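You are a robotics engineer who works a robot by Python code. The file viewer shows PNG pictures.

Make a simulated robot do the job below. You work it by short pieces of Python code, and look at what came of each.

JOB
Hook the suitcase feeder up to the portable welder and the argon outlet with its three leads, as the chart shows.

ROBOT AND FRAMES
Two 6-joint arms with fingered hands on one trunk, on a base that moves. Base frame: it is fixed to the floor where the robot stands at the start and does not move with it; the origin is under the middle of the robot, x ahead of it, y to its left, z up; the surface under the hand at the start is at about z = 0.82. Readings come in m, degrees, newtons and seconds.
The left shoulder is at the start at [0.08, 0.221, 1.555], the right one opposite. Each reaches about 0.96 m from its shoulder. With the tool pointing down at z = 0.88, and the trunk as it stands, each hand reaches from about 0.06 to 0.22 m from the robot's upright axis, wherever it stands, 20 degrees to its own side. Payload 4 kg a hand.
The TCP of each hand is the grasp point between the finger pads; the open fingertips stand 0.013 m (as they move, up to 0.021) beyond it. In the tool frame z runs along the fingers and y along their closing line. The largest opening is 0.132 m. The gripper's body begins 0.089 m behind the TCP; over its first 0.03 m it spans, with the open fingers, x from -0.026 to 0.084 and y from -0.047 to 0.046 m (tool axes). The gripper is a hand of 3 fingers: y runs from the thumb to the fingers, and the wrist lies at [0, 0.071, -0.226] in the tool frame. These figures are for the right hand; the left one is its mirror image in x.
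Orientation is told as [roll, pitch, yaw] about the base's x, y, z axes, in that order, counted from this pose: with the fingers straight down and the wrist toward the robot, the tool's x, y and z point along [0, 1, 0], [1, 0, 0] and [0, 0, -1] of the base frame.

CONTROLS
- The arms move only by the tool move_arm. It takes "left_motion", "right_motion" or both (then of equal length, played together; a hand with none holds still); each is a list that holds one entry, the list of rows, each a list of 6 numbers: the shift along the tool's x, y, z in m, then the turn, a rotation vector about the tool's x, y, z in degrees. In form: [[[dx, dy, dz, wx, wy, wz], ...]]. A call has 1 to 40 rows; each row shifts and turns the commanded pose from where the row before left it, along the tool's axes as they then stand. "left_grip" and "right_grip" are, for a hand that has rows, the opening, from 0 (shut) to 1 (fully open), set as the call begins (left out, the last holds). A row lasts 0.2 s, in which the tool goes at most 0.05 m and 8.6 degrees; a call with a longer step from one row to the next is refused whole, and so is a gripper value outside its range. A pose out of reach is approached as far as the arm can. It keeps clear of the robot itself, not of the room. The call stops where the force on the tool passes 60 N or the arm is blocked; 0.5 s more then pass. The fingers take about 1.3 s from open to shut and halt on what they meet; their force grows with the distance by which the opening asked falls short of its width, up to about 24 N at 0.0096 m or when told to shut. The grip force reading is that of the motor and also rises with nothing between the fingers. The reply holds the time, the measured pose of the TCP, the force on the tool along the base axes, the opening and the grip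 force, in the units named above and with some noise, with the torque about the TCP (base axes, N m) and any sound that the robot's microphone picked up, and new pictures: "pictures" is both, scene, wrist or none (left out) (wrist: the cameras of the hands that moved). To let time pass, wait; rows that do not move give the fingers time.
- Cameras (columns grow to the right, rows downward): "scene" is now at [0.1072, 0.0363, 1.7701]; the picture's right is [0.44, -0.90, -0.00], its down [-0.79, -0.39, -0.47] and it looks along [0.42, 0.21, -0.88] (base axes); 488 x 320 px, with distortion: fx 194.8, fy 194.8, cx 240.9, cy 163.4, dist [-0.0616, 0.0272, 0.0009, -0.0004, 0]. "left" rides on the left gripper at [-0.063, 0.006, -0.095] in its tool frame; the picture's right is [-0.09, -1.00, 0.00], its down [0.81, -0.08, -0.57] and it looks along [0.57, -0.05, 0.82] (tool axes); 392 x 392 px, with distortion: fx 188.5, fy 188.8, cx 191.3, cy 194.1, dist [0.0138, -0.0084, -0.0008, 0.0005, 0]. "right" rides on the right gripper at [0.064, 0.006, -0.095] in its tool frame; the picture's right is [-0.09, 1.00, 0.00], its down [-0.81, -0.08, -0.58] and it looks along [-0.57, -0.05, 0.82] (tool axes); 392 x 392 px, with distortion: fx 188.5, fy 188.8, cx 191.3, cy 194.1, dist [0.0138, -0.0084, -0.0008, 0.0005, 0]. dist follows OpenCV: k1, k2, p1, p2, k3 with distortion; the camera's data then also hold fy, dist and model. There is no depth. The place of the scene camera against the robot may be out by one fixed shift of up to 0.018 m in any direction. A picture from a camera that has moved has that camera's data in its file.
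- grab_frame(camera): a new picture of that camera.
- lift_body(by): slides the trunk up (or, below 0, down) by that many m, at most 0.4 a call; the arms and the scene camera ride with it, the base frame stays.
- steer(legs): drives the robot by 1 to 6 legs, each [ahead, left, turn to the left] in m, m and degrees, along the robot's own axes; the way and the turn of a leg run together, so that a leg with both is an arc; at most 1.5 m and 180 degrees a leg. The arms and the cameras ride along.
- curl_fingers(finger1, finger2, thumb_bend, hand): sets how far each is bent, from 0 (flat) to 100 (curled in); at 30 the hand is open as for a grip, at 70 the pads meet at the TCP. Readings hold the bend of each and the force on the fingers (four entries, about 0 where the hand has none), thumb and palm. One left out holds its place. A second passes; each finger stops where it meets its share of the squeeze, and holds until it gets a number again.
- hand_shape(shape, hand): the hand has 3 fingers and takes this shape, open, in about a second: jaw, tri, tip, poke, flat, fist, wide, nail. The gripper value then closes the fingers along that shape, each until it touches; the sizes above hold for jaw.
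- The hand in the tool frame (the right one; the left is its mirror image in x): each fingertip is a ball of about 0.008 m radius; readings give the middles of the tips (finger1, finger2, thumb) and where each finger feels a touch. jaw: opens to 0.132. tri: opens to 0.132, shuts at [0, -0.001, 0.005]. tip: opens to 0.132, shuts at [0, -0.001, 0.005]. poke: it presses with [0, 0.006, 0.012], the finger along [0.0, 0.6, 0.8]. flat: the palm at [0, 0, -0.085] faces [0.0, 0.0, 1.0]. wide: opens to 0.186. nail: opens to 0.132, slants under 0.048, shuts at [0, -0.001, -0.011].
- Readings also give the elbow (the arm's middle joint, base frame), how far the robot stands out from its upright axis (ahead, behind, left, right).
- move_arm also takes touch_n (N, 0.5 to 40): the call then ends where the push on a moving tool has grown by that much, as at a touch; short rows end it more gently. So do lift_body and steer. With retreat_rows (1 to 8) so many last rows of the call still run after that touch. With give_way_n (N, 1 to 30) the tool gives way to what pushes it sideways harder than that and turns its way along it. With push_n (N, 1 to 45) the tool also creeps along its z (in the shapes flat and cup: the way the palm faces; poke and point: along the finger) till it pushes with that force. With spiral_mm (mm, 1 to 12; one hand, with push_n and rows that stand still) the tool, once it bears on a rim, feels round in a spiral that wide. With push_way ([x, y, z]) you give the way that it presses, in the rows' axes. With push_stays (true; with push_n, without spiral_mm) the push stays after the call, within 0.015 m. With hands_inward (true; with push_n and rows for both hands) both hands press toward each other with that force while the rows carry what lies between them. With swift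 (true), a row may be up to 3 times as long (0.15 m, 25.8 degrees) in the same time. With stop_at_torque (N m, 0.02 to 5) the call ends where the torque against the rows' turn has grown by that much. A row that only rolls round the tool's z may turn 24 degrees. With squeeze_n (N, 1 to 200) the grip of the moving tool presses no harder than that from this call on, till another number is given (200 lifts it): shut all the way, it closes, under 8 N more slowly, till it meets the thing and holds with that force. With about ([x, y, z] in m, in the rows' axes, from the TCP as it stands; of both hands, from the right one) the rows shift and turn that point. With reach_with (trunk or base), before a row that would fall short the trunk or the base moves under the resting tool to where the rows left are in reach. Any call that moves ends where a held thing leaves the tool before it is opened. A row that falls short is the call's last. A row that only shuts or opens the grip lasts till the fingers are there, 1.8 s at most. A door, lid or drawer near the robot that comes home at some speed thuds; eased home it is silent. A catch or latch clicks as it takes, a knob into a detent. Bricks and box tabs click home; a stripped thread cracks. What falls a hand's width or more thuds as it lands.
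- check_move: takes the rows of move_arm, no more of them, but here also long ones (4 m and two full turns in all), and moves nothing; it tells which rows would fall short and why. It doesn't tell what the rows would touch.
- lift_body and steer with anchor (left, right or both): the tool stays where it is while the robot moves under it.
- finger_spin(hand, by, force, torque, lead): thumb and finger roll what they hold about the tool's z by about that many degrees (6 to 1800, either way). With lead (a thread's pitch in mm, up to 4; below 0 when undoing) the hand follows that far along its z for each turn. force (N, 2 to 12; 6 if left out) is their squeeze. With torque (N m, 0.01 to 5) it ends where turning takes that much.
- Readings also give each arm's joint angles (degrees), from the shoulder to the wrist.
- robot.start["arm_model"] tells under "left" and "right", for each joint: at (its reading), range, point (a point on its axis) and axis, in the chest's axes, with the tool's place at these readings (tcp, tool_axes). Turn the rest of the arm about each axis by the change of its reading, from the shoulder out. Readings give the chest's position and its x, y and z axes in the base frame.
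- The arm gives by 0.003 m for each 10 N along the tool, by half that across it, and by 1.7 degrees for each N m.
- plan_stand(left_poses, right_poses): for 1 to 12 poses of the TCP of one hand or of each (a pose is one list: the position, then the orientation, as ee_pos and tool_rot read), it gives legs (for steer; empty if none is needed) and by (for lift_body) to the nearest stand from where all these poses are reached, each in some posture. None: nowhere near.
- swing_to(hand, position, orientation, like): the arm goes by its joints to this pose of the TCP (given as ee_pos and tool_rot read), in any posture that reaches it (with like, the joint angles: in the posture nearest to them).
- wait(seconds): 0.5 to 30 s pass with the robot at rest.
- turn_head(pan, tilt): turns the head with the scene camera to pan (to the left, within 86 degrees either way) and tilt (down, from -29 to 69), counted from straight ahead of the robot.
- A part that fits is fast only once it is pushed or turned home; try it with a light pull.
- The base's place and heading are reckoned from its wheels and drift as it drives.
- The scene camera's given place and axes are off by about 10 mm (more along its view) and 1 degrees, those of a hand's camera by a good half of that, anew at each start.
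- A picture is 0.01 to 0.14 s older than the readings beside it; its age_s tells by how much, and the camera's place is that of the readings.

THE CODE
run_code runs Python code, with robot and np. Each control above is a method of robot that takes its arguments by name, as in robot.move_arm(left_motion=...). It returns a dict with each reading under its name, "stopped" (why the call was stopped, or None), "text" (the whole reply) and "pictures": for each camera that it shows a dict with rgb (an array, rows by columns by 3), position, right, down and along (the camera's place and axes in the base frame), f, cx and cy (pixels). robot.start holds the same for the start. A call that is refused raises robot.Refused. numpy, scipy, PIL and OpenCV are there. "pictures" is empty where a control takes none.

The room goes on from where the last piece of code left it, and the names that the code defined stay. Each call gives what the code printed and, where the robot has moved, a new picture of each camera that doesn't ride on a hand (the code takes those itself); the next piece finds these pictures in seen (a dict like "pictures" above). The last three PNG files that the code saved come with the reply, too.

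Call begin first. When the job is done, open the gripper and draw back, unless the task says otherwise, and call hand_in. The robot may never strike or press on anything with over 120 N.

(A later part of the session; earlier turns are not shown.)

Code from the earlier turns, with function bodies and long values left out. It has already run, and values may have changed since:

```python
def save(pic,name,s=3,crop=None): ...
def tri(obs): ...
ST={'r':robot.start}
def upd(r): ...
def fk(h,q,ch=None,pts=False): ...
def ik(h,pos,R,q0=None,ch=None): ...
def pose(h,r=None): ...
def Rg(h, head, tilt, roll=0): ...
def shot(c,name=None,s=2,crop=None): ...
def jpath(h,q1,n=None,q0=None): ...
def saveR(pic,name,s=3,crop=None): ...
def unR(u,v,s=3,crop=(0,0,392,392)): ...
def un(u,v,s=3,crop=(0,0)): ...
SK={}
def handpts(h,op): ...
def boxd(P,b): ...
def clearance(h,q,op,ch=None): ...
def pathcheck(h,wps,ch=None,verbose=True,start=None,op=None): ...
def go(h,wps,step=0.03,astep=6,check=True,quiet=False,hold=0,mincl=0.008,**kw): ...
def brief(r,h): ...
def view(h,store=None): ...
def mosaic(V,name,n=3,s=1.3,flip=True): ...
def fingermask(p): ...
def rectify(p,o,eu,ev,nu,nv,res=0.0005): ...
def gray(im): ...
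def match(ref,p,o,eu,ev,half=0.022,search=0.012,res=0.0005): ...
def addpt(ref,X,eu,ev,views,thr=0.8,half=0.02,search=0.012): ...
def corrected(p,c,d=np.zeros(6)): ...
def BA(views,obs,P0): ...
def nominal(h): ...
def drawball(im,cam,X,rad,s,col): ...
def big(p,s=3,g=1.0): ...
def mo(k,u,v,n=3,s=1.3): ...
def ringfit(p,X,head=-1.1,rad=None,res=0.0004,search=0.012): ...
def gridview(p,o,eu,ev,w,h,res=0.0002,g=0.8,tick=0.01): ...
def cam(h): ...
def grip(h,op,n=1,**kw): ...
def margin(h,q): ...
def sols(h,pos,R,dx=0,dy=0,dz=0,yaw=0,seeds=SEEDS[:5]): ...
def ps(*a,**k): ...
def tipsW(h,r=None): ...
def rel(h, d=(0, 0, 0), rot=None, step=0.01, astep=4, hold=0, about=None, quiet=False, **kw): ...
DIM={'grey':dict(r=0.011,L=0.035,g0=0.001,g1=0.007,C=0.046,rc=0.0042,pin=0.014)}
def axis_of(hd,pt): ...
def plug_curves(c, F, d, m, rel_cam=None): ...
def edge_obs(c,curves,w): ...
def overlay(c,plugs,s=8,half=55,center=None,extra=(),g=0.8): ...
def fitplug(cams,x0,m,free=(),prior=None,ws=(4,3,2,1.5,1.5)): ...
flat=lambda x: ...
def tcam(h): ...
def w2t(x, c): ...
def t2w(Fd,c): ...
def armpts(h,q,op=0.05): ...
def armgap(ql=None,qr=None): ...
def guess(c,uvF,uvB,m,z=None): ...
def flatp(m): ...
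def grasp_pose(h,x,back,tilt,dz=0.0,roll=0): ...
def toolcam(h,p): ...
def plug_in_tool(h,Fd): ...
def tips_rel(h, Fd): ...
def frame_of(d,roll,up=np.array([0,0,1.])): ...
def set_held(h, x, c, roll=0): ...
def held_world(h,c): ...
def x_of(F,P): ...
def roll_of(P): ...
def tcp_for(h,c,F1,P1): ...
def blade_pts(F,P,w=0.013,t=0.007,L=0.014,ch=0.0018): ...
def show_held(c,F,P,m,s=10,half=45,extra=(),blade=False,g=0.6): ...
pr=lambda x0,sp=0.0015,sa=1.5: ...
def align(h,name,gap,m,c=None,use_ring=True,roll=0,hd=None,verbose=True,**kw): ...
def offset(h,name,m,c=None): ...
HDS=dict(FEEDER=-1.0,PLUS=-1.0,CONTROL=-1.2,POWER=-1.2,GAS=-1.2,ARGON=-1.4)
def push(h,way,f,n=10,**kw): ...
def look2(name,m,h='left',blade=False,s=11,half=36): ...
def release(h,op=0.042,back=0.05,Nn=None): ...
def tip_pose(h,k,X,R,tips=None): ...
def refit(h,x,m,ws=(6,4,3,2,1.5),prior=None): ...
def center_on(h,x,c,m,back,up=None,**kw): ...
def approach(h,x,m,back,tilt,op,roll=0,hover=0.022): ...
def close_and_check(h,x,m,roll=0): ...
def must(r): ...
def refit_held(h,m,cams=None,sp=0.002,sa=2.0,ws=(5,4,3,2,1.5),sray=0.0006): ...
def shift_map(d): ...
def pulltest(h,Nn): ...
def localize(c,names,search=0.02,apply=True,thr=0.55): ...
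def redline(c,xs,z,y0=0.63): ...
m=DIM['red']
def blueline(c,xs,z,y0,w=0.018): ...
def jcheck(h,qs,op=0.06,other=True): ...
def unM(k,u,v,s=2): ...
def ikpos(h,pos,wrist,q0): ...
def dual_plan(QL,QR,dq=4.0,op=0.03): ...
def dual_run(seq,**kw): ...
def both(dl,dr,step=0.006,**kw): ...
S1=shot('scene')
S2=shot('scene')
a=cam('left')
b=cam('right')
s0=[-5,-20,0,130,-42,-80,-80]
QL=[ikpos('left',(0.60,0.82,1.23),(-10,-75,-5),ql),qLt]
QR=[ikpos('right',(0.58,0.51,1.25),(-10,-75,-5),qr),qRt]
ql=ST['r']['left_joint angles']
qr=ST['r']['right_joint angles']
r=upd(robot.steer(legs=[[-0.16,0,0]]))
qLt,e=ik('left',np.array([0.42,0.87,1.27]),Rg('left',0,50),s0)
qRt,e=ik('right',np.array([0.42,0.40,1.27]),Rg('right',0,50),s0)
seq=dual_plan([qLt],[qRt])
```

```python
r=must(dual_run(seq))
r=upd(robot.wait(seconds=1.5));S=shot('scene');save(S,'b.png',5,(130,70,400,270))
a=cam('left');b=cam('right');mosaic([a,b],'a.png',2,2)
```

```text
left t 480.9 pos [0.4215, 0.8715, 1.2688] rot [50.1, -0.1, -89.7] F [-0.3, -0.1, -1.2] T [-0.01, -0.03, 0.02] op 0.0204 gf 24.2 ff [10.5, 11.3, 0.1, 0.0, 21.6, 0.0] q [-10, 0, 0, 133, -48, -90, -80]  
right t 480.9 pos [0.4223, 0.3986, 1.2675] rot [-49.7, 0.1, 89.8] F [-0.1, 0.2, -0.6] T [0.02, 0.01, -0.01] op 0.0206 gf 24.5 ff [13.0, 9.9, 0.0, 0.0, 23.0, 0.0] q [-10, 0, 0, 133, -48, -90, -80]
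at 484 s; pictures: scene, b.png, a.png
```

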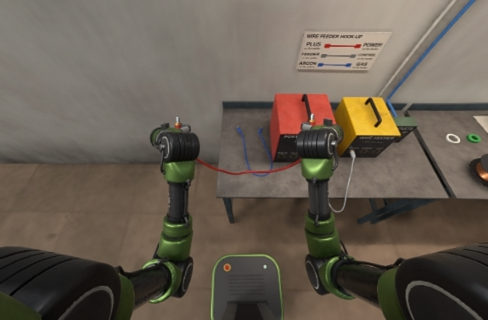

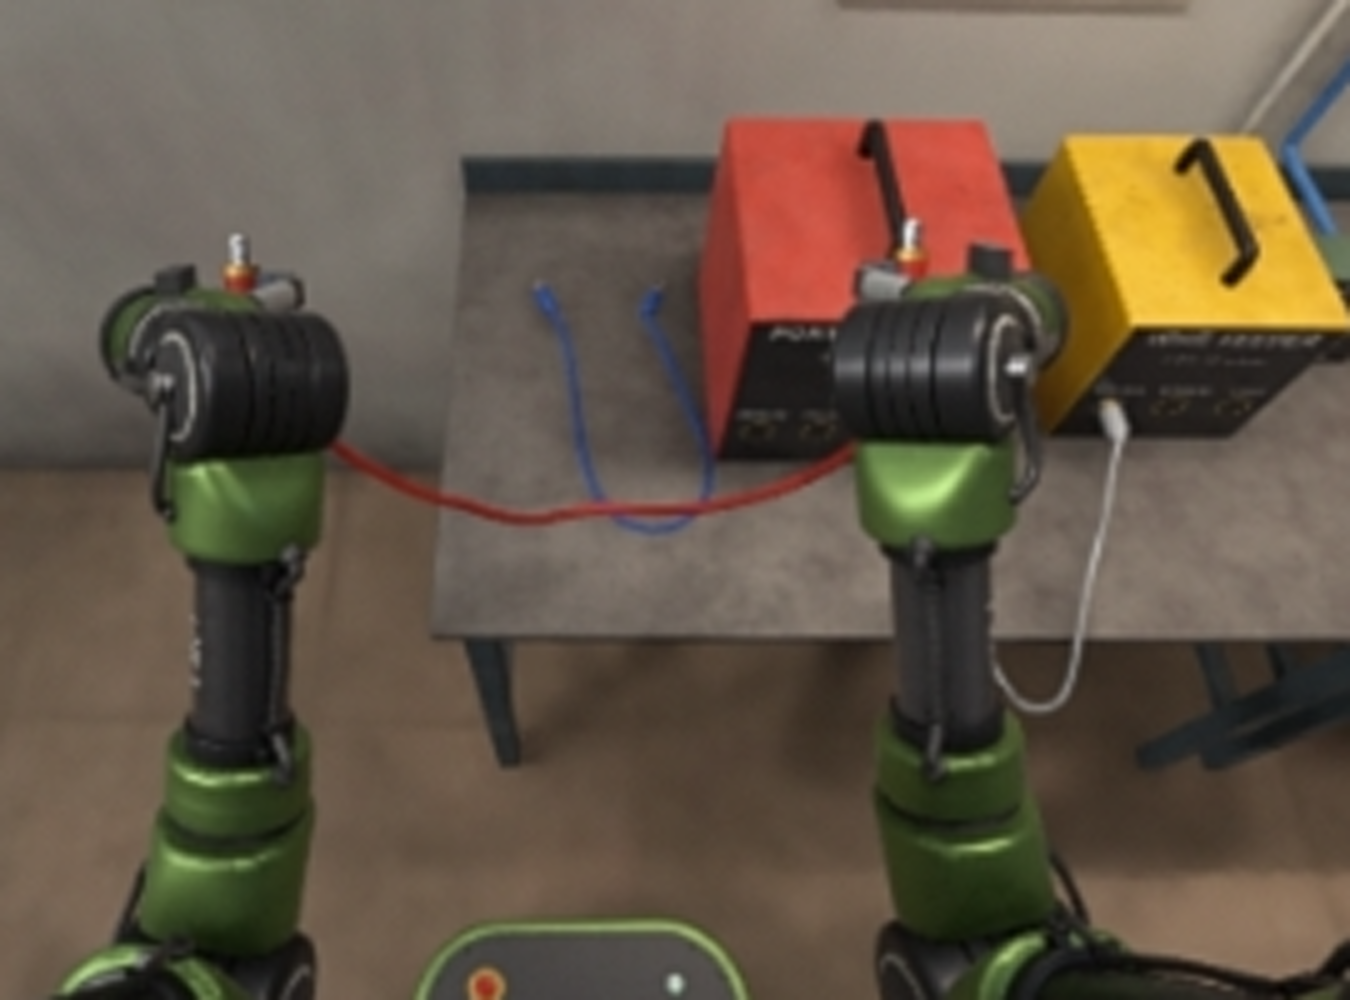

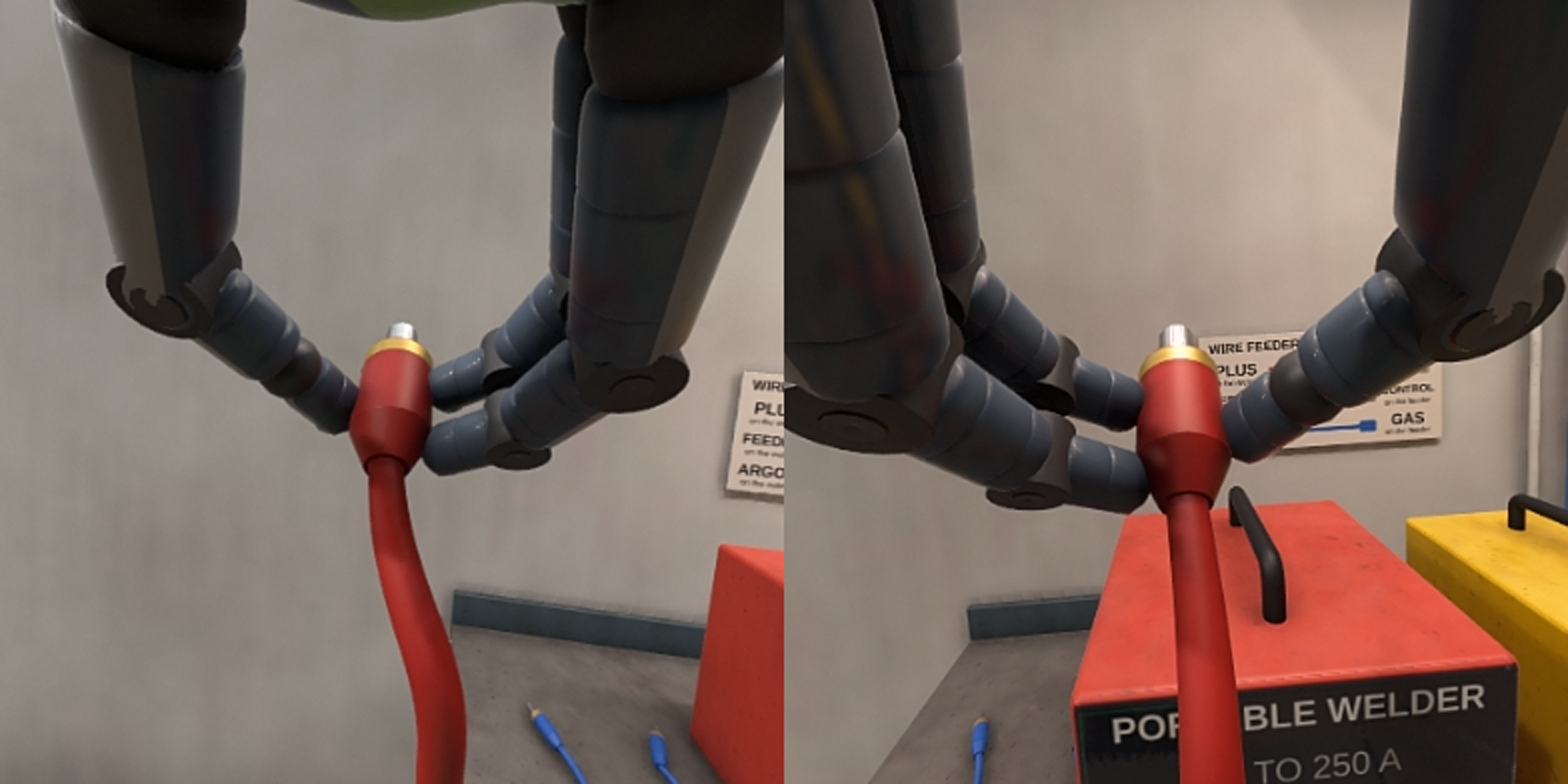

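```python
r=upd(robot.steer(legs=[[0,-0.47,0]]));print(r['robot x, y, heading'],r['stopped'],r['left_ee_pos'],r['right_ee_pos'])
by=r['robot x, y, heading'][1]
s0=[-5,0,0,100,-42,-80,-70]
QL=[ik('left',np.array(p),Rg('left',0,t),s0)[0] for p,t in[((0.36,by+0.22,1.10),35),((0.33,by+0.205,0.96),15)]]
QR=[ik('right',np.array(p),Rg('right',0,t),s0)[0] for p,t in[((0.36,by-0.22,1.10),35),((0.33,by-0.205,0.96),15)]]
seq=dual_plan(QL,QR)
r=must(dual_run(seq))
r=upd(robot.steer(legs=[[0.12,0,0]]));print(r['robot x, y, heading'],r['stopped'],r['left_ee_pos'],r['right_ee_pos'])
S=shot('scene');save(S,'b.png',5,(110,90,380,290))
a=cam('left');b=cam('right');mosaic([a,b],'a.png',2,2)
localize(a,['MINUS','PLUS','REMOTE'],apply=False);localize(b,['POWER','GAS'],apply=False)
```

```text
[-0.1397, 0.1609, 0.3] None [0.421, 0.4, 1.2679] [0.4232, -0.0732, 1.2682]
  L [0.36 0.38 1.1 ] [-14. -11.   0. 120. -47. -87. -71.] R [ 0.36 -0.06  1.1 ] [-14. -11.   0. 120. -47. -87. -70.] 10
  L [0.33 0.37 0.96] [-15.  -5.   0.  97. -42. -90. -71.] R [ 0.33 -0.04  0.96] [-14.  -6.   0.  97. -42. -90. -70.] 8
left {}
right {}
armgap 0.169 rows 18
left t 490.9 pos [0.3326, 0.3631, 0.9583] rot [14.7, 0.4, -90.0] F [-1.2, 0.1, -0.9] T [0.0, -0.03, 0.05] op 0.0203 gf 24.2 ff [10.1, 12.2, 0.1, 0.0, 22.2, 0.1] q [-15, -5, 0, 97, -42, -90, -71]  
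right t 490.9 pos [0.3331, -0.0448, 0.959] rot [-14.8, -0.1, 90.1] F [-0.1, -0.5, -0.7] T [-0.01, -0.04, 0.0] op 0.0202 gf 24.0 ff [11.7, 9.6, 0.0, 0.0, 21.6, 0.0] q [-14, -6, 0, 97, -42, -90, -71]  
[-0.0189, 0.1585, 0.0] None [0.4518, 0.3629, 0.9583] [0.4529, -0.046, 0.9586]
at 494 s; pictures: scene, b.png, a.png
```

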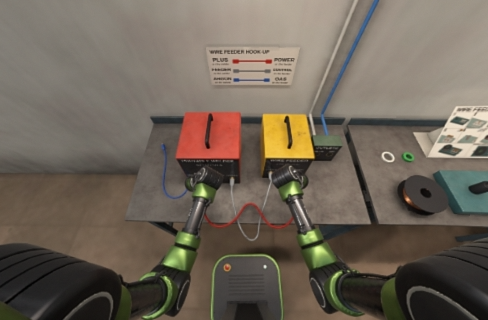

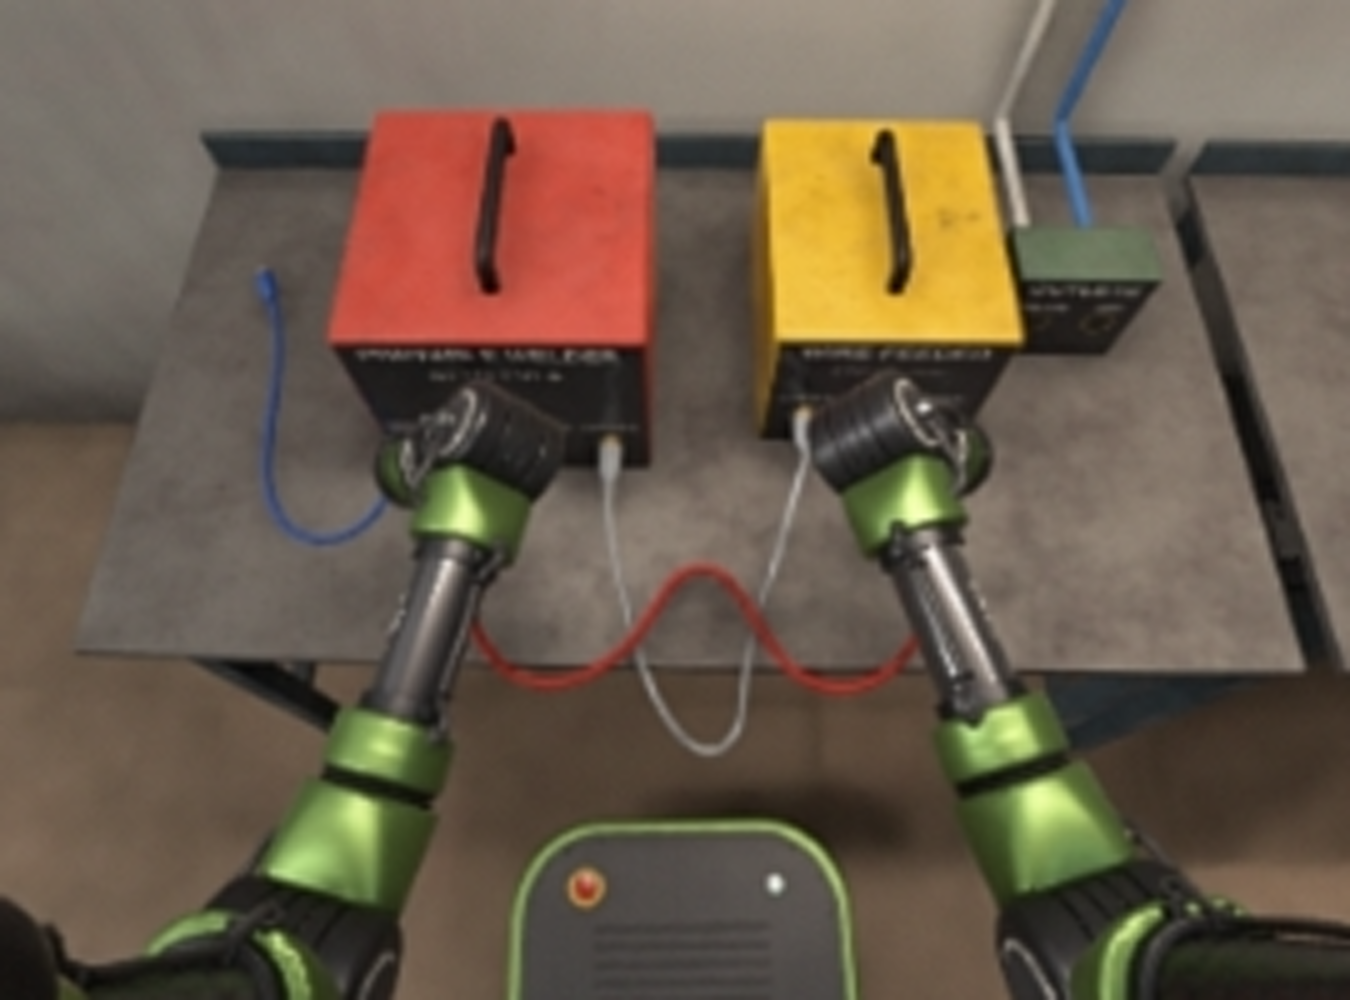

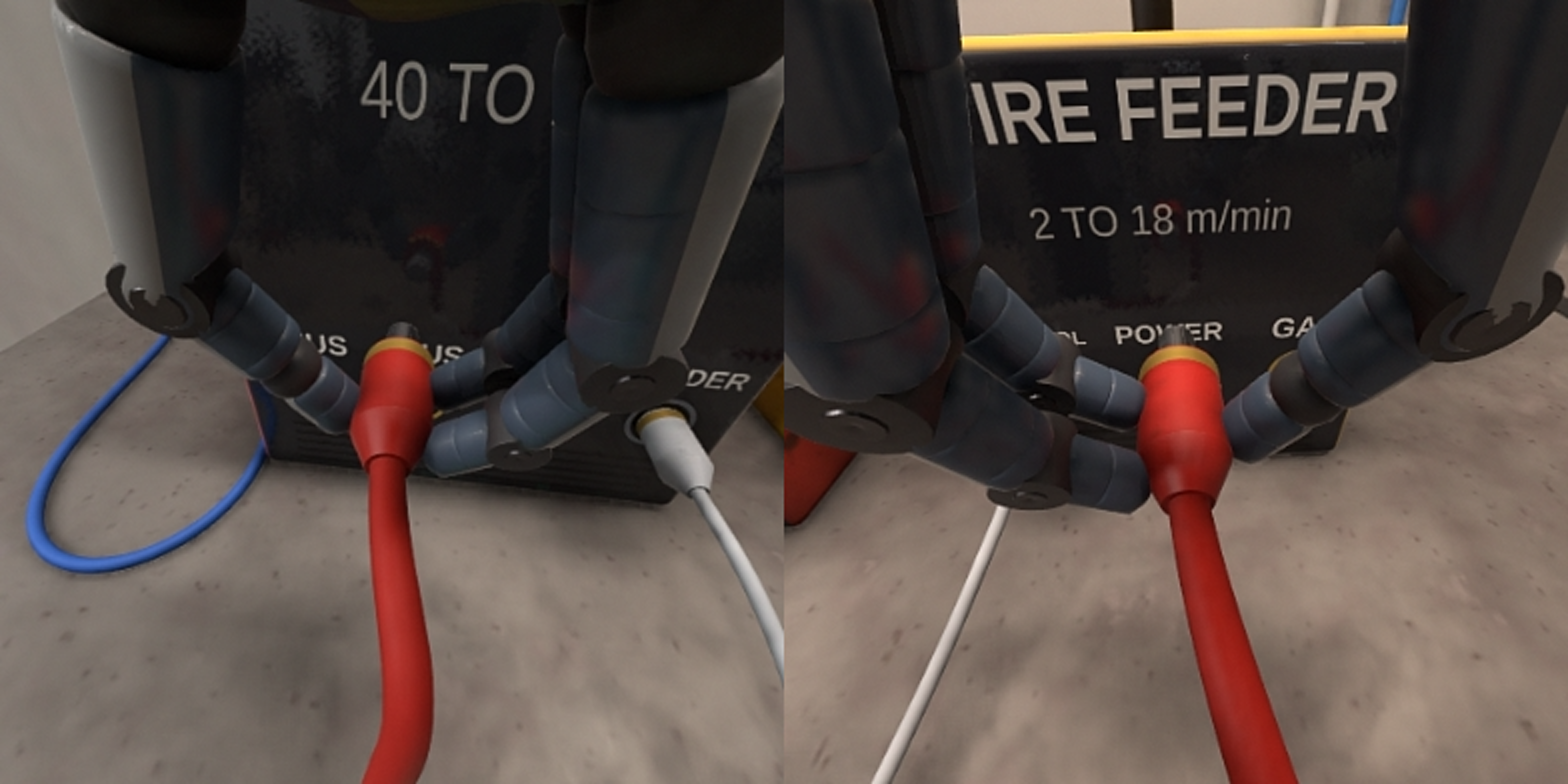

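```python
for h,name in(('left','PLUS'),('right','POWER')):
    c=refit_held(h,m);F,P=held_world(h,c);print(x_of(F,P),roll_of(P))
    Nn=axis_of(HDS[name],0);S_=SK[name]+[0.007,-0.009,0]
    must(go(h,tcp_for(h,c,S_-0.075*Nn,frame_of(Nn,0)),step=0.012,astep=3))
a=refit_held('left',m);b=refit_held('right',m);mosaic([a,b],'a.png',2,2)
localize(a,['MINUS','PLUS','REMOTE'],apply=False);localize(b,['POWER','GAS'],apply=False)
```

```text
held change mm [-0.1  1.2 -0.2] deg [ 0.5 -1.3] 0.232
[0.4783 0.3629 0.9551 1.519  1.525 ] 1.9236662770789643
left t 496.3 pos [0.4376, 0.366, 0.898] rot [13.4, -1.7, -92.7] F [0.7, 0.0, -1.4] T [0.02, 0.02, 0.0] op 0.0202 gf 23.8 ff [11.1, 11.0, 0.0, 0.0, 22.0, 0.0] q [-14, -7, 0, 89, -41, -81, -68]  
held change mm [-0.3 -1.2  0.1] deg [-0.4 -0.4] 0.246
[ 0.4757 -0.0451  0.9567 -2.1453  2.0989] -1.4224850547488848
right t 498.4 pos [0.4647, -0.0383, 0.8981] rot [-12.9, -1.6, 91.0] F [0.5, -0.4, 0.0] T [0.01, -0.01, -0.01] op 0.0202 gf 24.1 ff [11.8, 9.3, 0.1, 0.0, 21.8, 0.1] q [-14, -2, 0, 84, -41, -82, -66]  
held change mm [-0.2 -0.2 -0.4] deg [ 0.4 -1.3] 0.225
held change mm [-0.3  0.   0.1] deg [-0.2  0.6] 0.241
MINUS 0.85 [  4.9 -16.3   0. ]
PLUS 0.89 [  4.  -15.8   0. ]
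POWER 0.91 [  1.9 -16.    0. ]
GAS 0.76 [  1.3 -16.8   0. ]
at 499 s; pictures: scene, a.png
```

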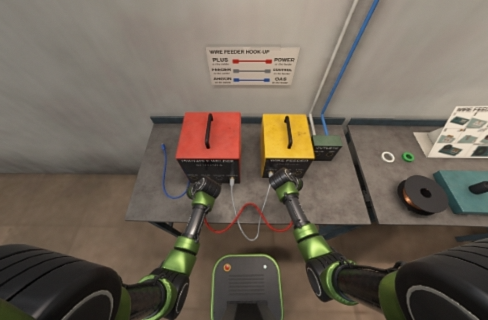

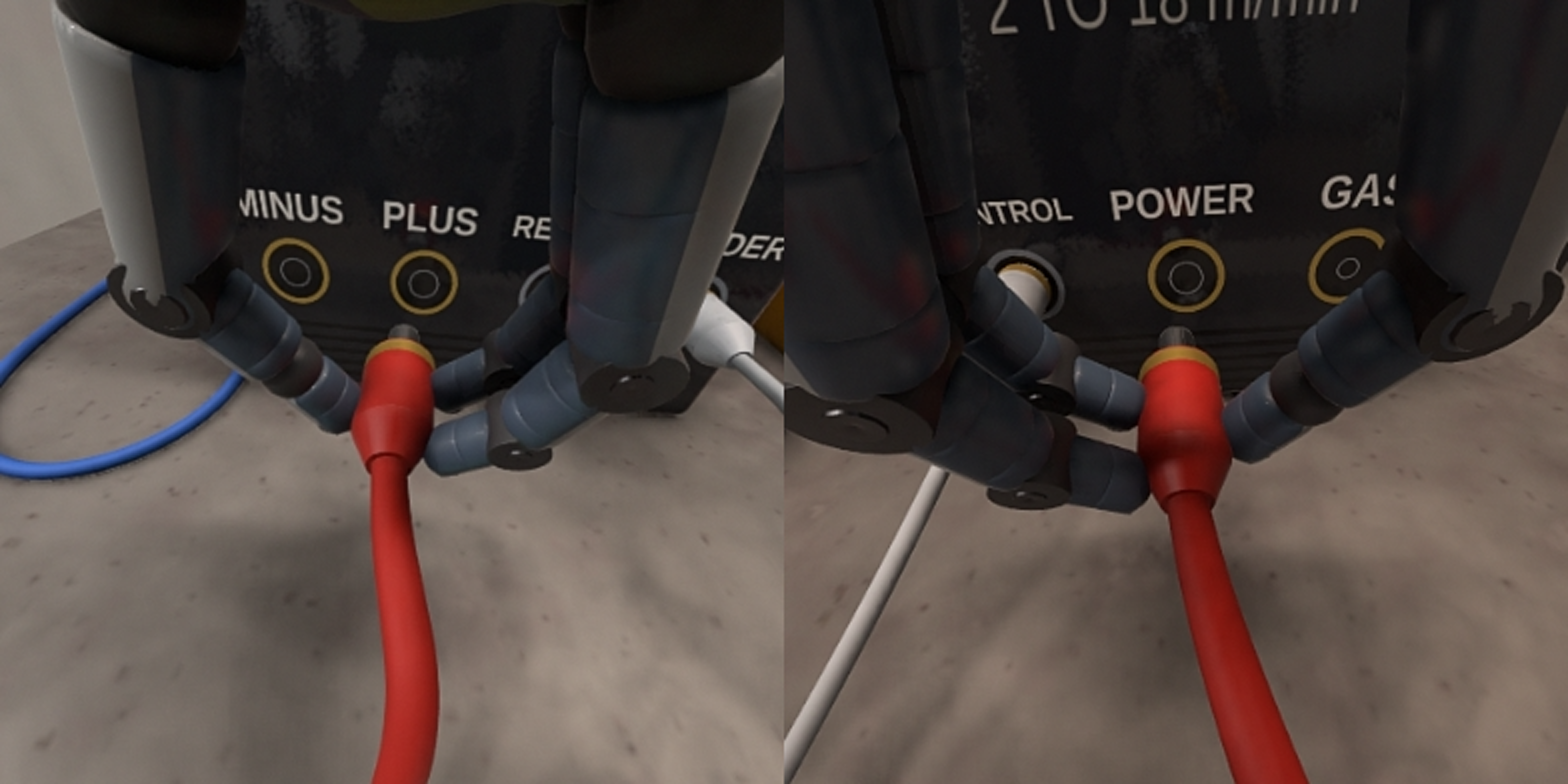

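```python
shift_map((0.003,-0.016,0))
for k in HDS: HDS[k]-=0.2
F,P=held_world('left',a);xx=x_of(F,P);xx[4]+=1.3;set_held('left',xx,a,roll_of(P))
r=align('left','PLUS',0.012,m,c=a)
a,f=offset('left','PLUS',m);F,P=held_world('left',a)
Fb,Pb=held_world('right',b)
save(np.hstack([show_held(a,F,P,m,7,55,extra=[f[1]]),show_held(b,Fb,Pb,m,7,55)]),'a.png',1)
```

```text
ring 0.93 [0.5327 0.3555 0.895 ] plug [ 0.4613  0.364   0.8957 -0.4513  0.0885] roll -0.0
left t 501.6 pos [0.4768, 0.3573, 0.8973] rot [13.2, -1.6, -93.6] F [0.2, 0.1, -1.0] T [0.04, 0.03, 0.01] op 0.0202 gf 23.9 ff [11.4, 10.9, 0.0, 0.0, 22.2, 0.0] q [-13, 0, 0, 82, -41, -80, -69]  
ring score 0.53 tip - ring (along,left,up) mm [-10.8  -0.6  -1.6] tip - map [-10.8   0.3   0.1] axis [-1.5 -0. ] roll 0.0
at 502 s; pictures: scene, a.png
```

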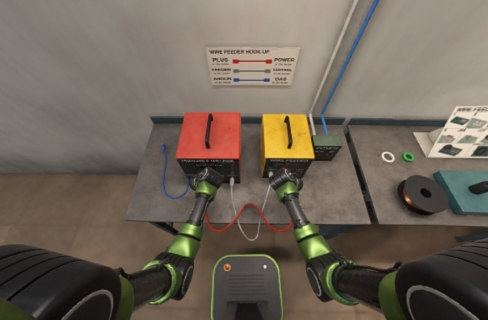

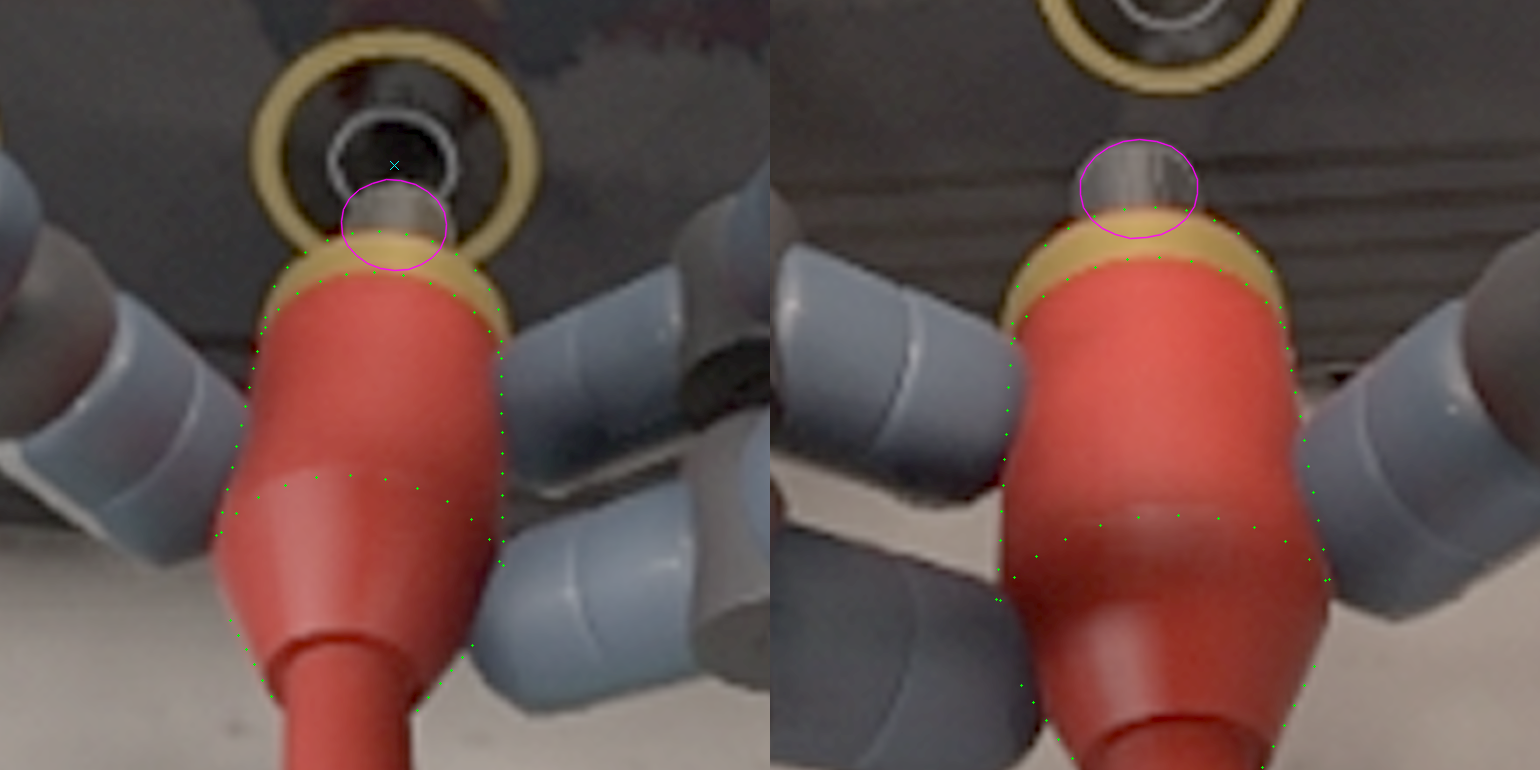

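```python
def look1(h,name,m,fn='a.png',s=8,half=55):
    a=cam(h);F,P=held_world(h,a)
    T=F+m['pin']*P[:,0];print('tip - map',((T-SK[name])@frame_of(axis_of(HDS[name],0),0)*1000).round(1),'axis',x_of(F,P)[3:].round(1))
    save(show_held(a,F,P,m,s,half,extra=[SK[name]]),fn,1);return a
N=axis_of(HDS['PLUS'],0)
r=rel('left',(0,0.0009,0.0011),quiet=True)
r=rel('left',0.030*N,step=0.0015,touch_n=4)
a=look1('left','PLUS',m)
```

```text
left t 506.3 pos [0.4948, 0.3576, 0.8992] rot [13.2, -1.6, -93.6] F [-1.1, 0.3, -0.6] T [-0.03, -0.03, -0.03] op 0.0202 gf 24.1 ff [11.4, 11.4, 0.1, 0.1, 22.2, 0.0] q [-12, 2, 0, 80, -41, -79, -69] STOP stopped in row 16 (left hand): the force on the tool changed by as much as was asked; the commanded pose now lies on the row's line, as far along as the tool got
   >> stopped in row 16 (left hand): the force on the tool changed by as much as was asked; the commanded pose now lies on the row's line, as far along as the tool got
tip - map [5.5 0.8 2.4] axis [-1.5 -0.1]
at 507 s; pictures: scene, a.png
```

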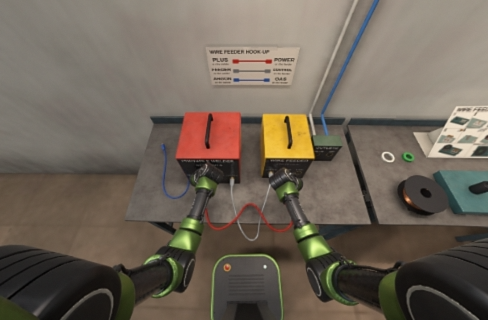

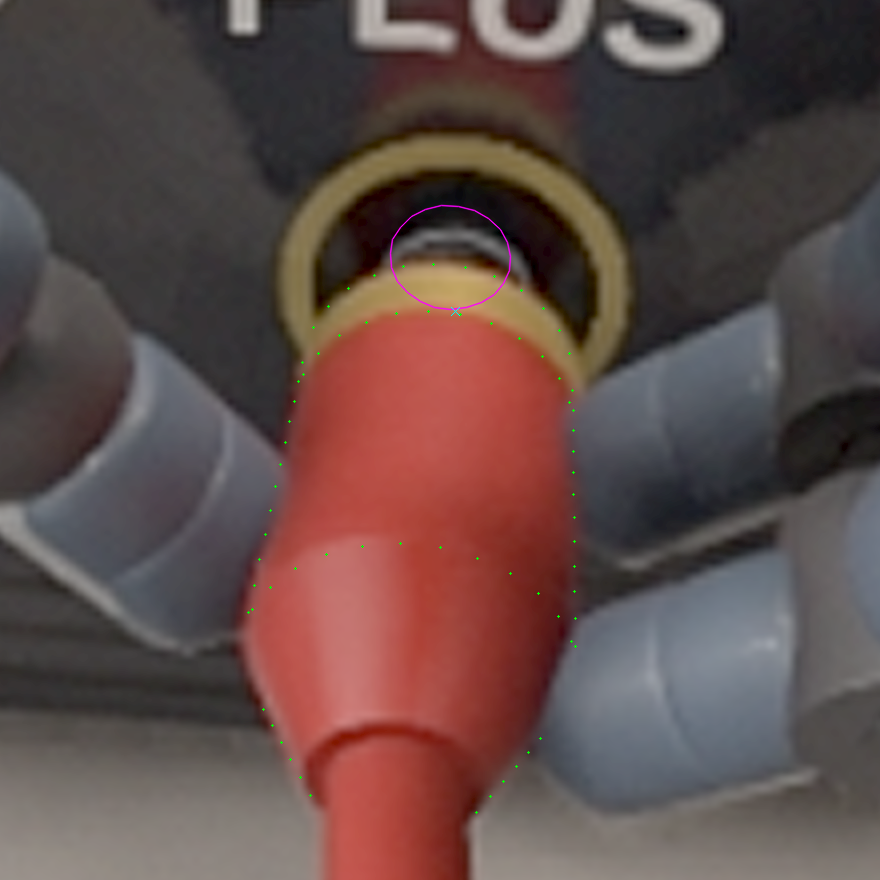

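```python
import inspect
print(pose('left')); print(pose('right'))
c=cam('left'); saveR(c,'l.png',2)
c2=cam('right'); saveR(c2,'r.png',2)
```

```text
(array([0.4948, 0.3576, 0.8992]), array([[ 0.9721, -0.0628,  0.2262],
       [-0.0548, -0.9976, -0.0415],
       [ 0.2283,  0.0279, -0.9732]]))
(array([ 0.4634, -0.0393,  0.8972]), array([[-0.9747, -0.0174,  0.2227],
       [-0.0108,  0.9995,  0.0311],
       [-0.2232,  0.0279, -0.9744]]))
at 508 s; pictures: scene, l.png, r.png
```

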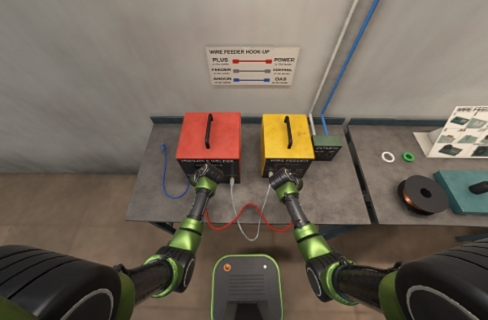

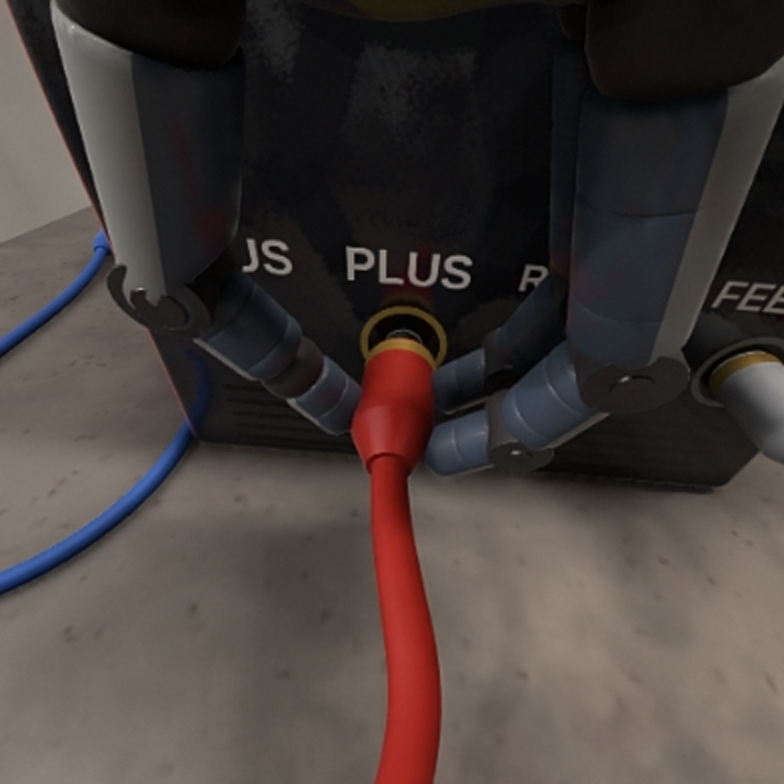

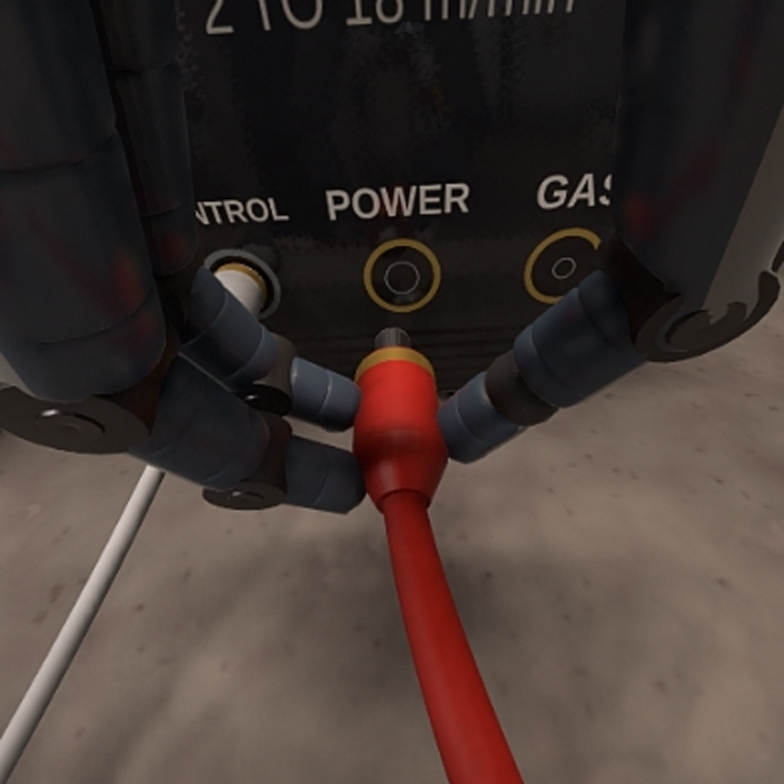

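```python
N=axis_of(HDS['PLUS'],0);m=DIM['red']
r=push('left',N,18,15,give_way_n=2)
print(r['text'][:600])
c=cam('left'); saveR(c,'l.png',2)
```

```text
left t 511.1 pos [0.5095, 0.3572, 0.9006] rot [12.7, -1.6, -93.6] F [-12.2, 1.0, 0.7] T [0.0, 0.03, 0.04] op 0.0202 gf 23.7 ff [12.2, 11.9, 0.1, 0.1, 23.2, 0.1] q [-12, 5, 0, 76, -41, -79, -69]  
   >> heard: snap
moved [14.8 -0.4  1.4]
time: 511.1
left_ee_pos: [0.5095, 0.3572, 0.9006]
left_tool_rot: [12.7, -1.6, -93.6]
left_contact_force: [-12.2, 1.0, 0.7]
left_mean force: [-12.11, -0.06, 0.84]
left_ft_torque: [0.0, 0.03, 0.04]
left_opening: 0.0202
left_grasp_force: 23.7
left_shape: jaw
left_bend: [65.0, 65.0, 63.0]
left_finger forces: [12.2, 11.9, 0.1, 0.1, 23.2, 0.1]
left_fingertips: [[-0.0117, 0.0168, 0.0051], [0.0121, 0.0156, 0.0056], [-0.0001, -0.0199, 0.0038]]
left_touch: [[-0.0103, 0.0127, 0.0036], [0.0116, 0.0107, 0.0059], [0.0, -0.0126, 0.0039]]
left_joint angles: [-12.0, 5.0, 0.0, 76.0, -40.8, -78.9, -69.4]
left_el
at 512 s; pictures: scene, l.png
```

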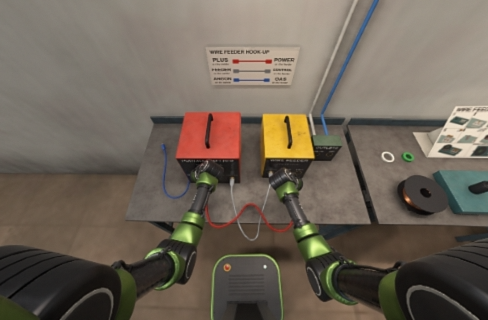

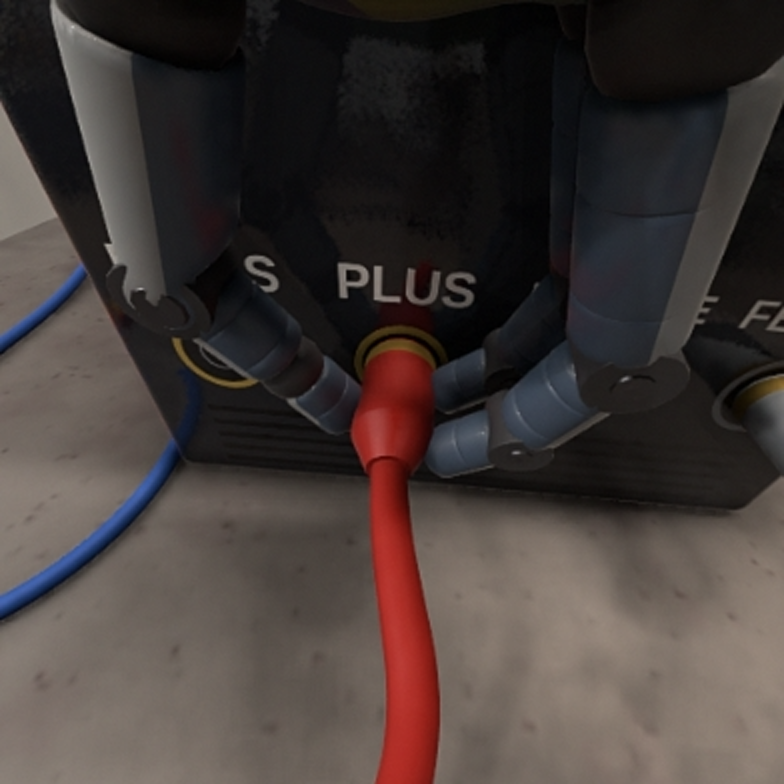

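```python
ok=pulltest('left',N);print(ok)
r=align('right','POWER',0.012,m)
c,f=offset('right','POWER',m)
F,P=held_world('right',c)
save(show_held(c,F,P,m,8,55,extra=[SK['POWER']]),'a.png',1)
```

```text
left t 513.3 pos [0.5085, 0.3573, 0.9008] rot [13.5, -1.6, -93.7] F [5.4, 0.6, -3.2] T [-0.01, 0.01, -0.03] op 0.0205 gf 24.2 ff [10.8, 11.1, 0.0, 0.0, 22.9, 0.1] q [-12, 4, 0, 78, -41, -79, -69]  
moved [-1.4  0.1  0.2]
pull: moved -1.4 mm, force 5.4
left t 514.6 pos [0.5085, 0.3571, 0.9007] rot [13.1, -1.6, -93.6] F [-4.3, -0.3, -1.1] T [0.0, 0.03, 0.01] op 0.0212 gf 24.2 ff [12.9, 11.7, 0.1, 0.0, 23.8, 0.0] q [-12, 5, 0, 77, -41, -79, -69]  
moved [ 0.  -0.2 -0.1]
True
ring 0.87 [ 0.5566 -0.0459  0.8949] plug [ 0.4867 -0.0385  0.8949 -1.3616  0.6914] roll -0.0
right t 517.1 pos [0.5033, -0.046, 0.8975] rot [-12.2, -1.6, 91.1] F [-0.4, 0.0, -1.1] T [0.0, 0.03, 0.0] op 0.0204 gf 23.5 ff [12.1, 10.4, 0.0, 0.1, 23.0, 0.0] q [-12, 4, 0, 77, -40, -81, -68]  
ring score 0.44 tip - ring (along,left,up) mm [-12.2  -0.2   0.1] tip - map [-12.2  -0.3  -1.1] axis [-1.4  0.1] roll 0.0
at 518 s; pictures: scene, a.png
```

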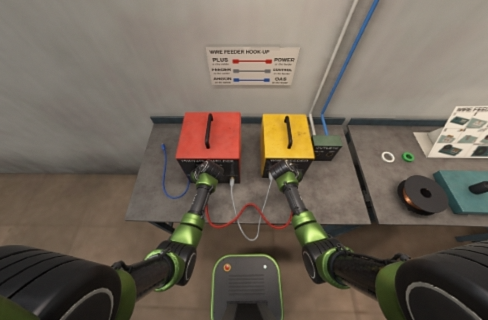

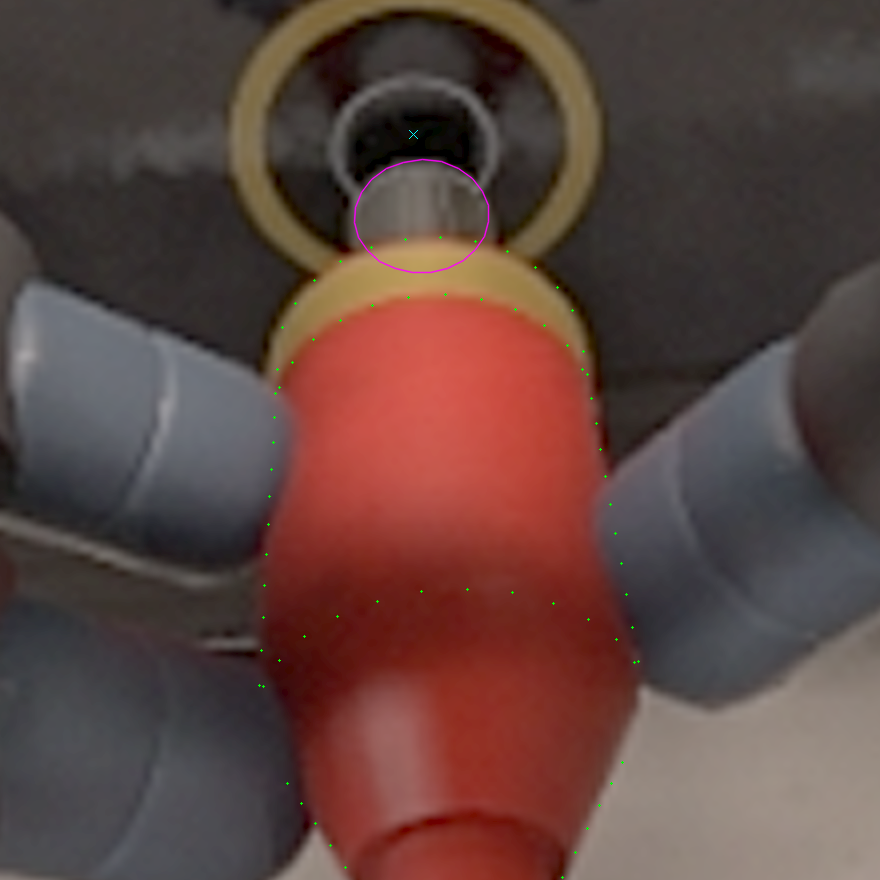

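```python
N=axis_of(HDS['POWER'],0)
r=rel('right',0.03*N,step=0.0015,touch_n=4)
a=look1('right','POWER',m)
```

```text
right t 520.3 pos [0.5141, -0.0468, 0.899] rot [-12.4, -1.7, 91.0] F [-0.9, 0.0, 0.5] T [0.04, -0.07, 0.02] op 0.0203 gf 23.7 ff [11.1, 12.4, 0.0, 0.1, 23.2, 0.0] q [-11, 6, 0, 75, -41, -80, -68] STOP stopped in row 11 (right hand): the force on the tool changed by as much as was asked; the commanded pose now lies on the row's line, as far along as the tool got
   >> stopped in row 11 (right hand): the force on the tool changed by as much as was asked; the commanded pose now lies on the row's line, as far along as the tool got
tip - map [-1.6  0.2  1.2] axis [-1.4  0.2]
at 521 s; pictures: scene, a.png
```

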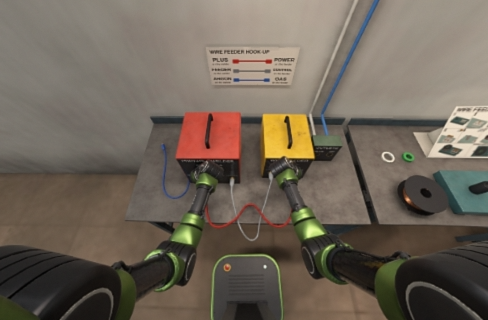

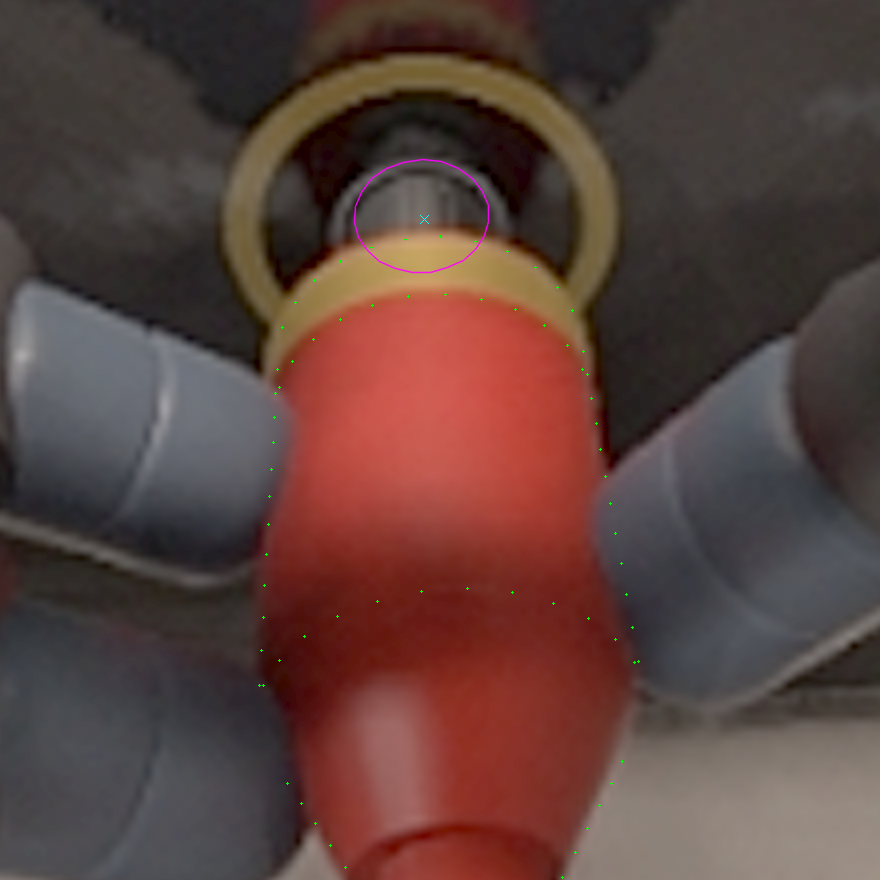

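```python
r=rel('right',-0.002*N+np.array([0,0,-0.0018]),step=0.001)
a=look1('right','POWER',m,'a.png')
r=rel('right',0.012*N,step=0.001,touch_n=4)
a=look1('right','POWER',m,'b.png')
```

```text
right t 521.8 pos [0.5113, -0.0465, 0.8962] rot [-12.5, -1.7, 91.0] F [0.1, -0.1, 2.4] T [-0.01, -0.11, 0.03] op 0.0203 gf 23.9 ff [10.4, 13.5, 0.0, 0.0, 23.8, 0.0] q [-11, 6, 0, 75, -41, -80, -68]  
tip - map [-4.5 -0.9 -1. ] axis [-1.4  0.3]
right t 524.0 pos [0.513, -0.0457, 0.8971] rot [-12.5, -1.7, 91.0] F [-2.3, -0.8, 1.4] T [0.03, -0.07, -0.01] op 0.02 gf 24.1 ff [10.5, 13.4, 0.1, 0.0, 23.8, 0.0] q [-11, 6, 0, 75, -41, -80, -68] STOP stopped in row 6 (right hand): the force on the tool changed by as much as was asked; the commanded pose now lies on the row's line, as far along as the tool got
   >> stopped in row 6 (right hand): the force on the tool changed by as much as was asked; the commanded pose now lies on the row's line, as far along as the tool got
tip - map [-0.9  1.  -0.4] axis [-1.3  0.3]
at 524 s; pictures: scene, a.png, b.png
```

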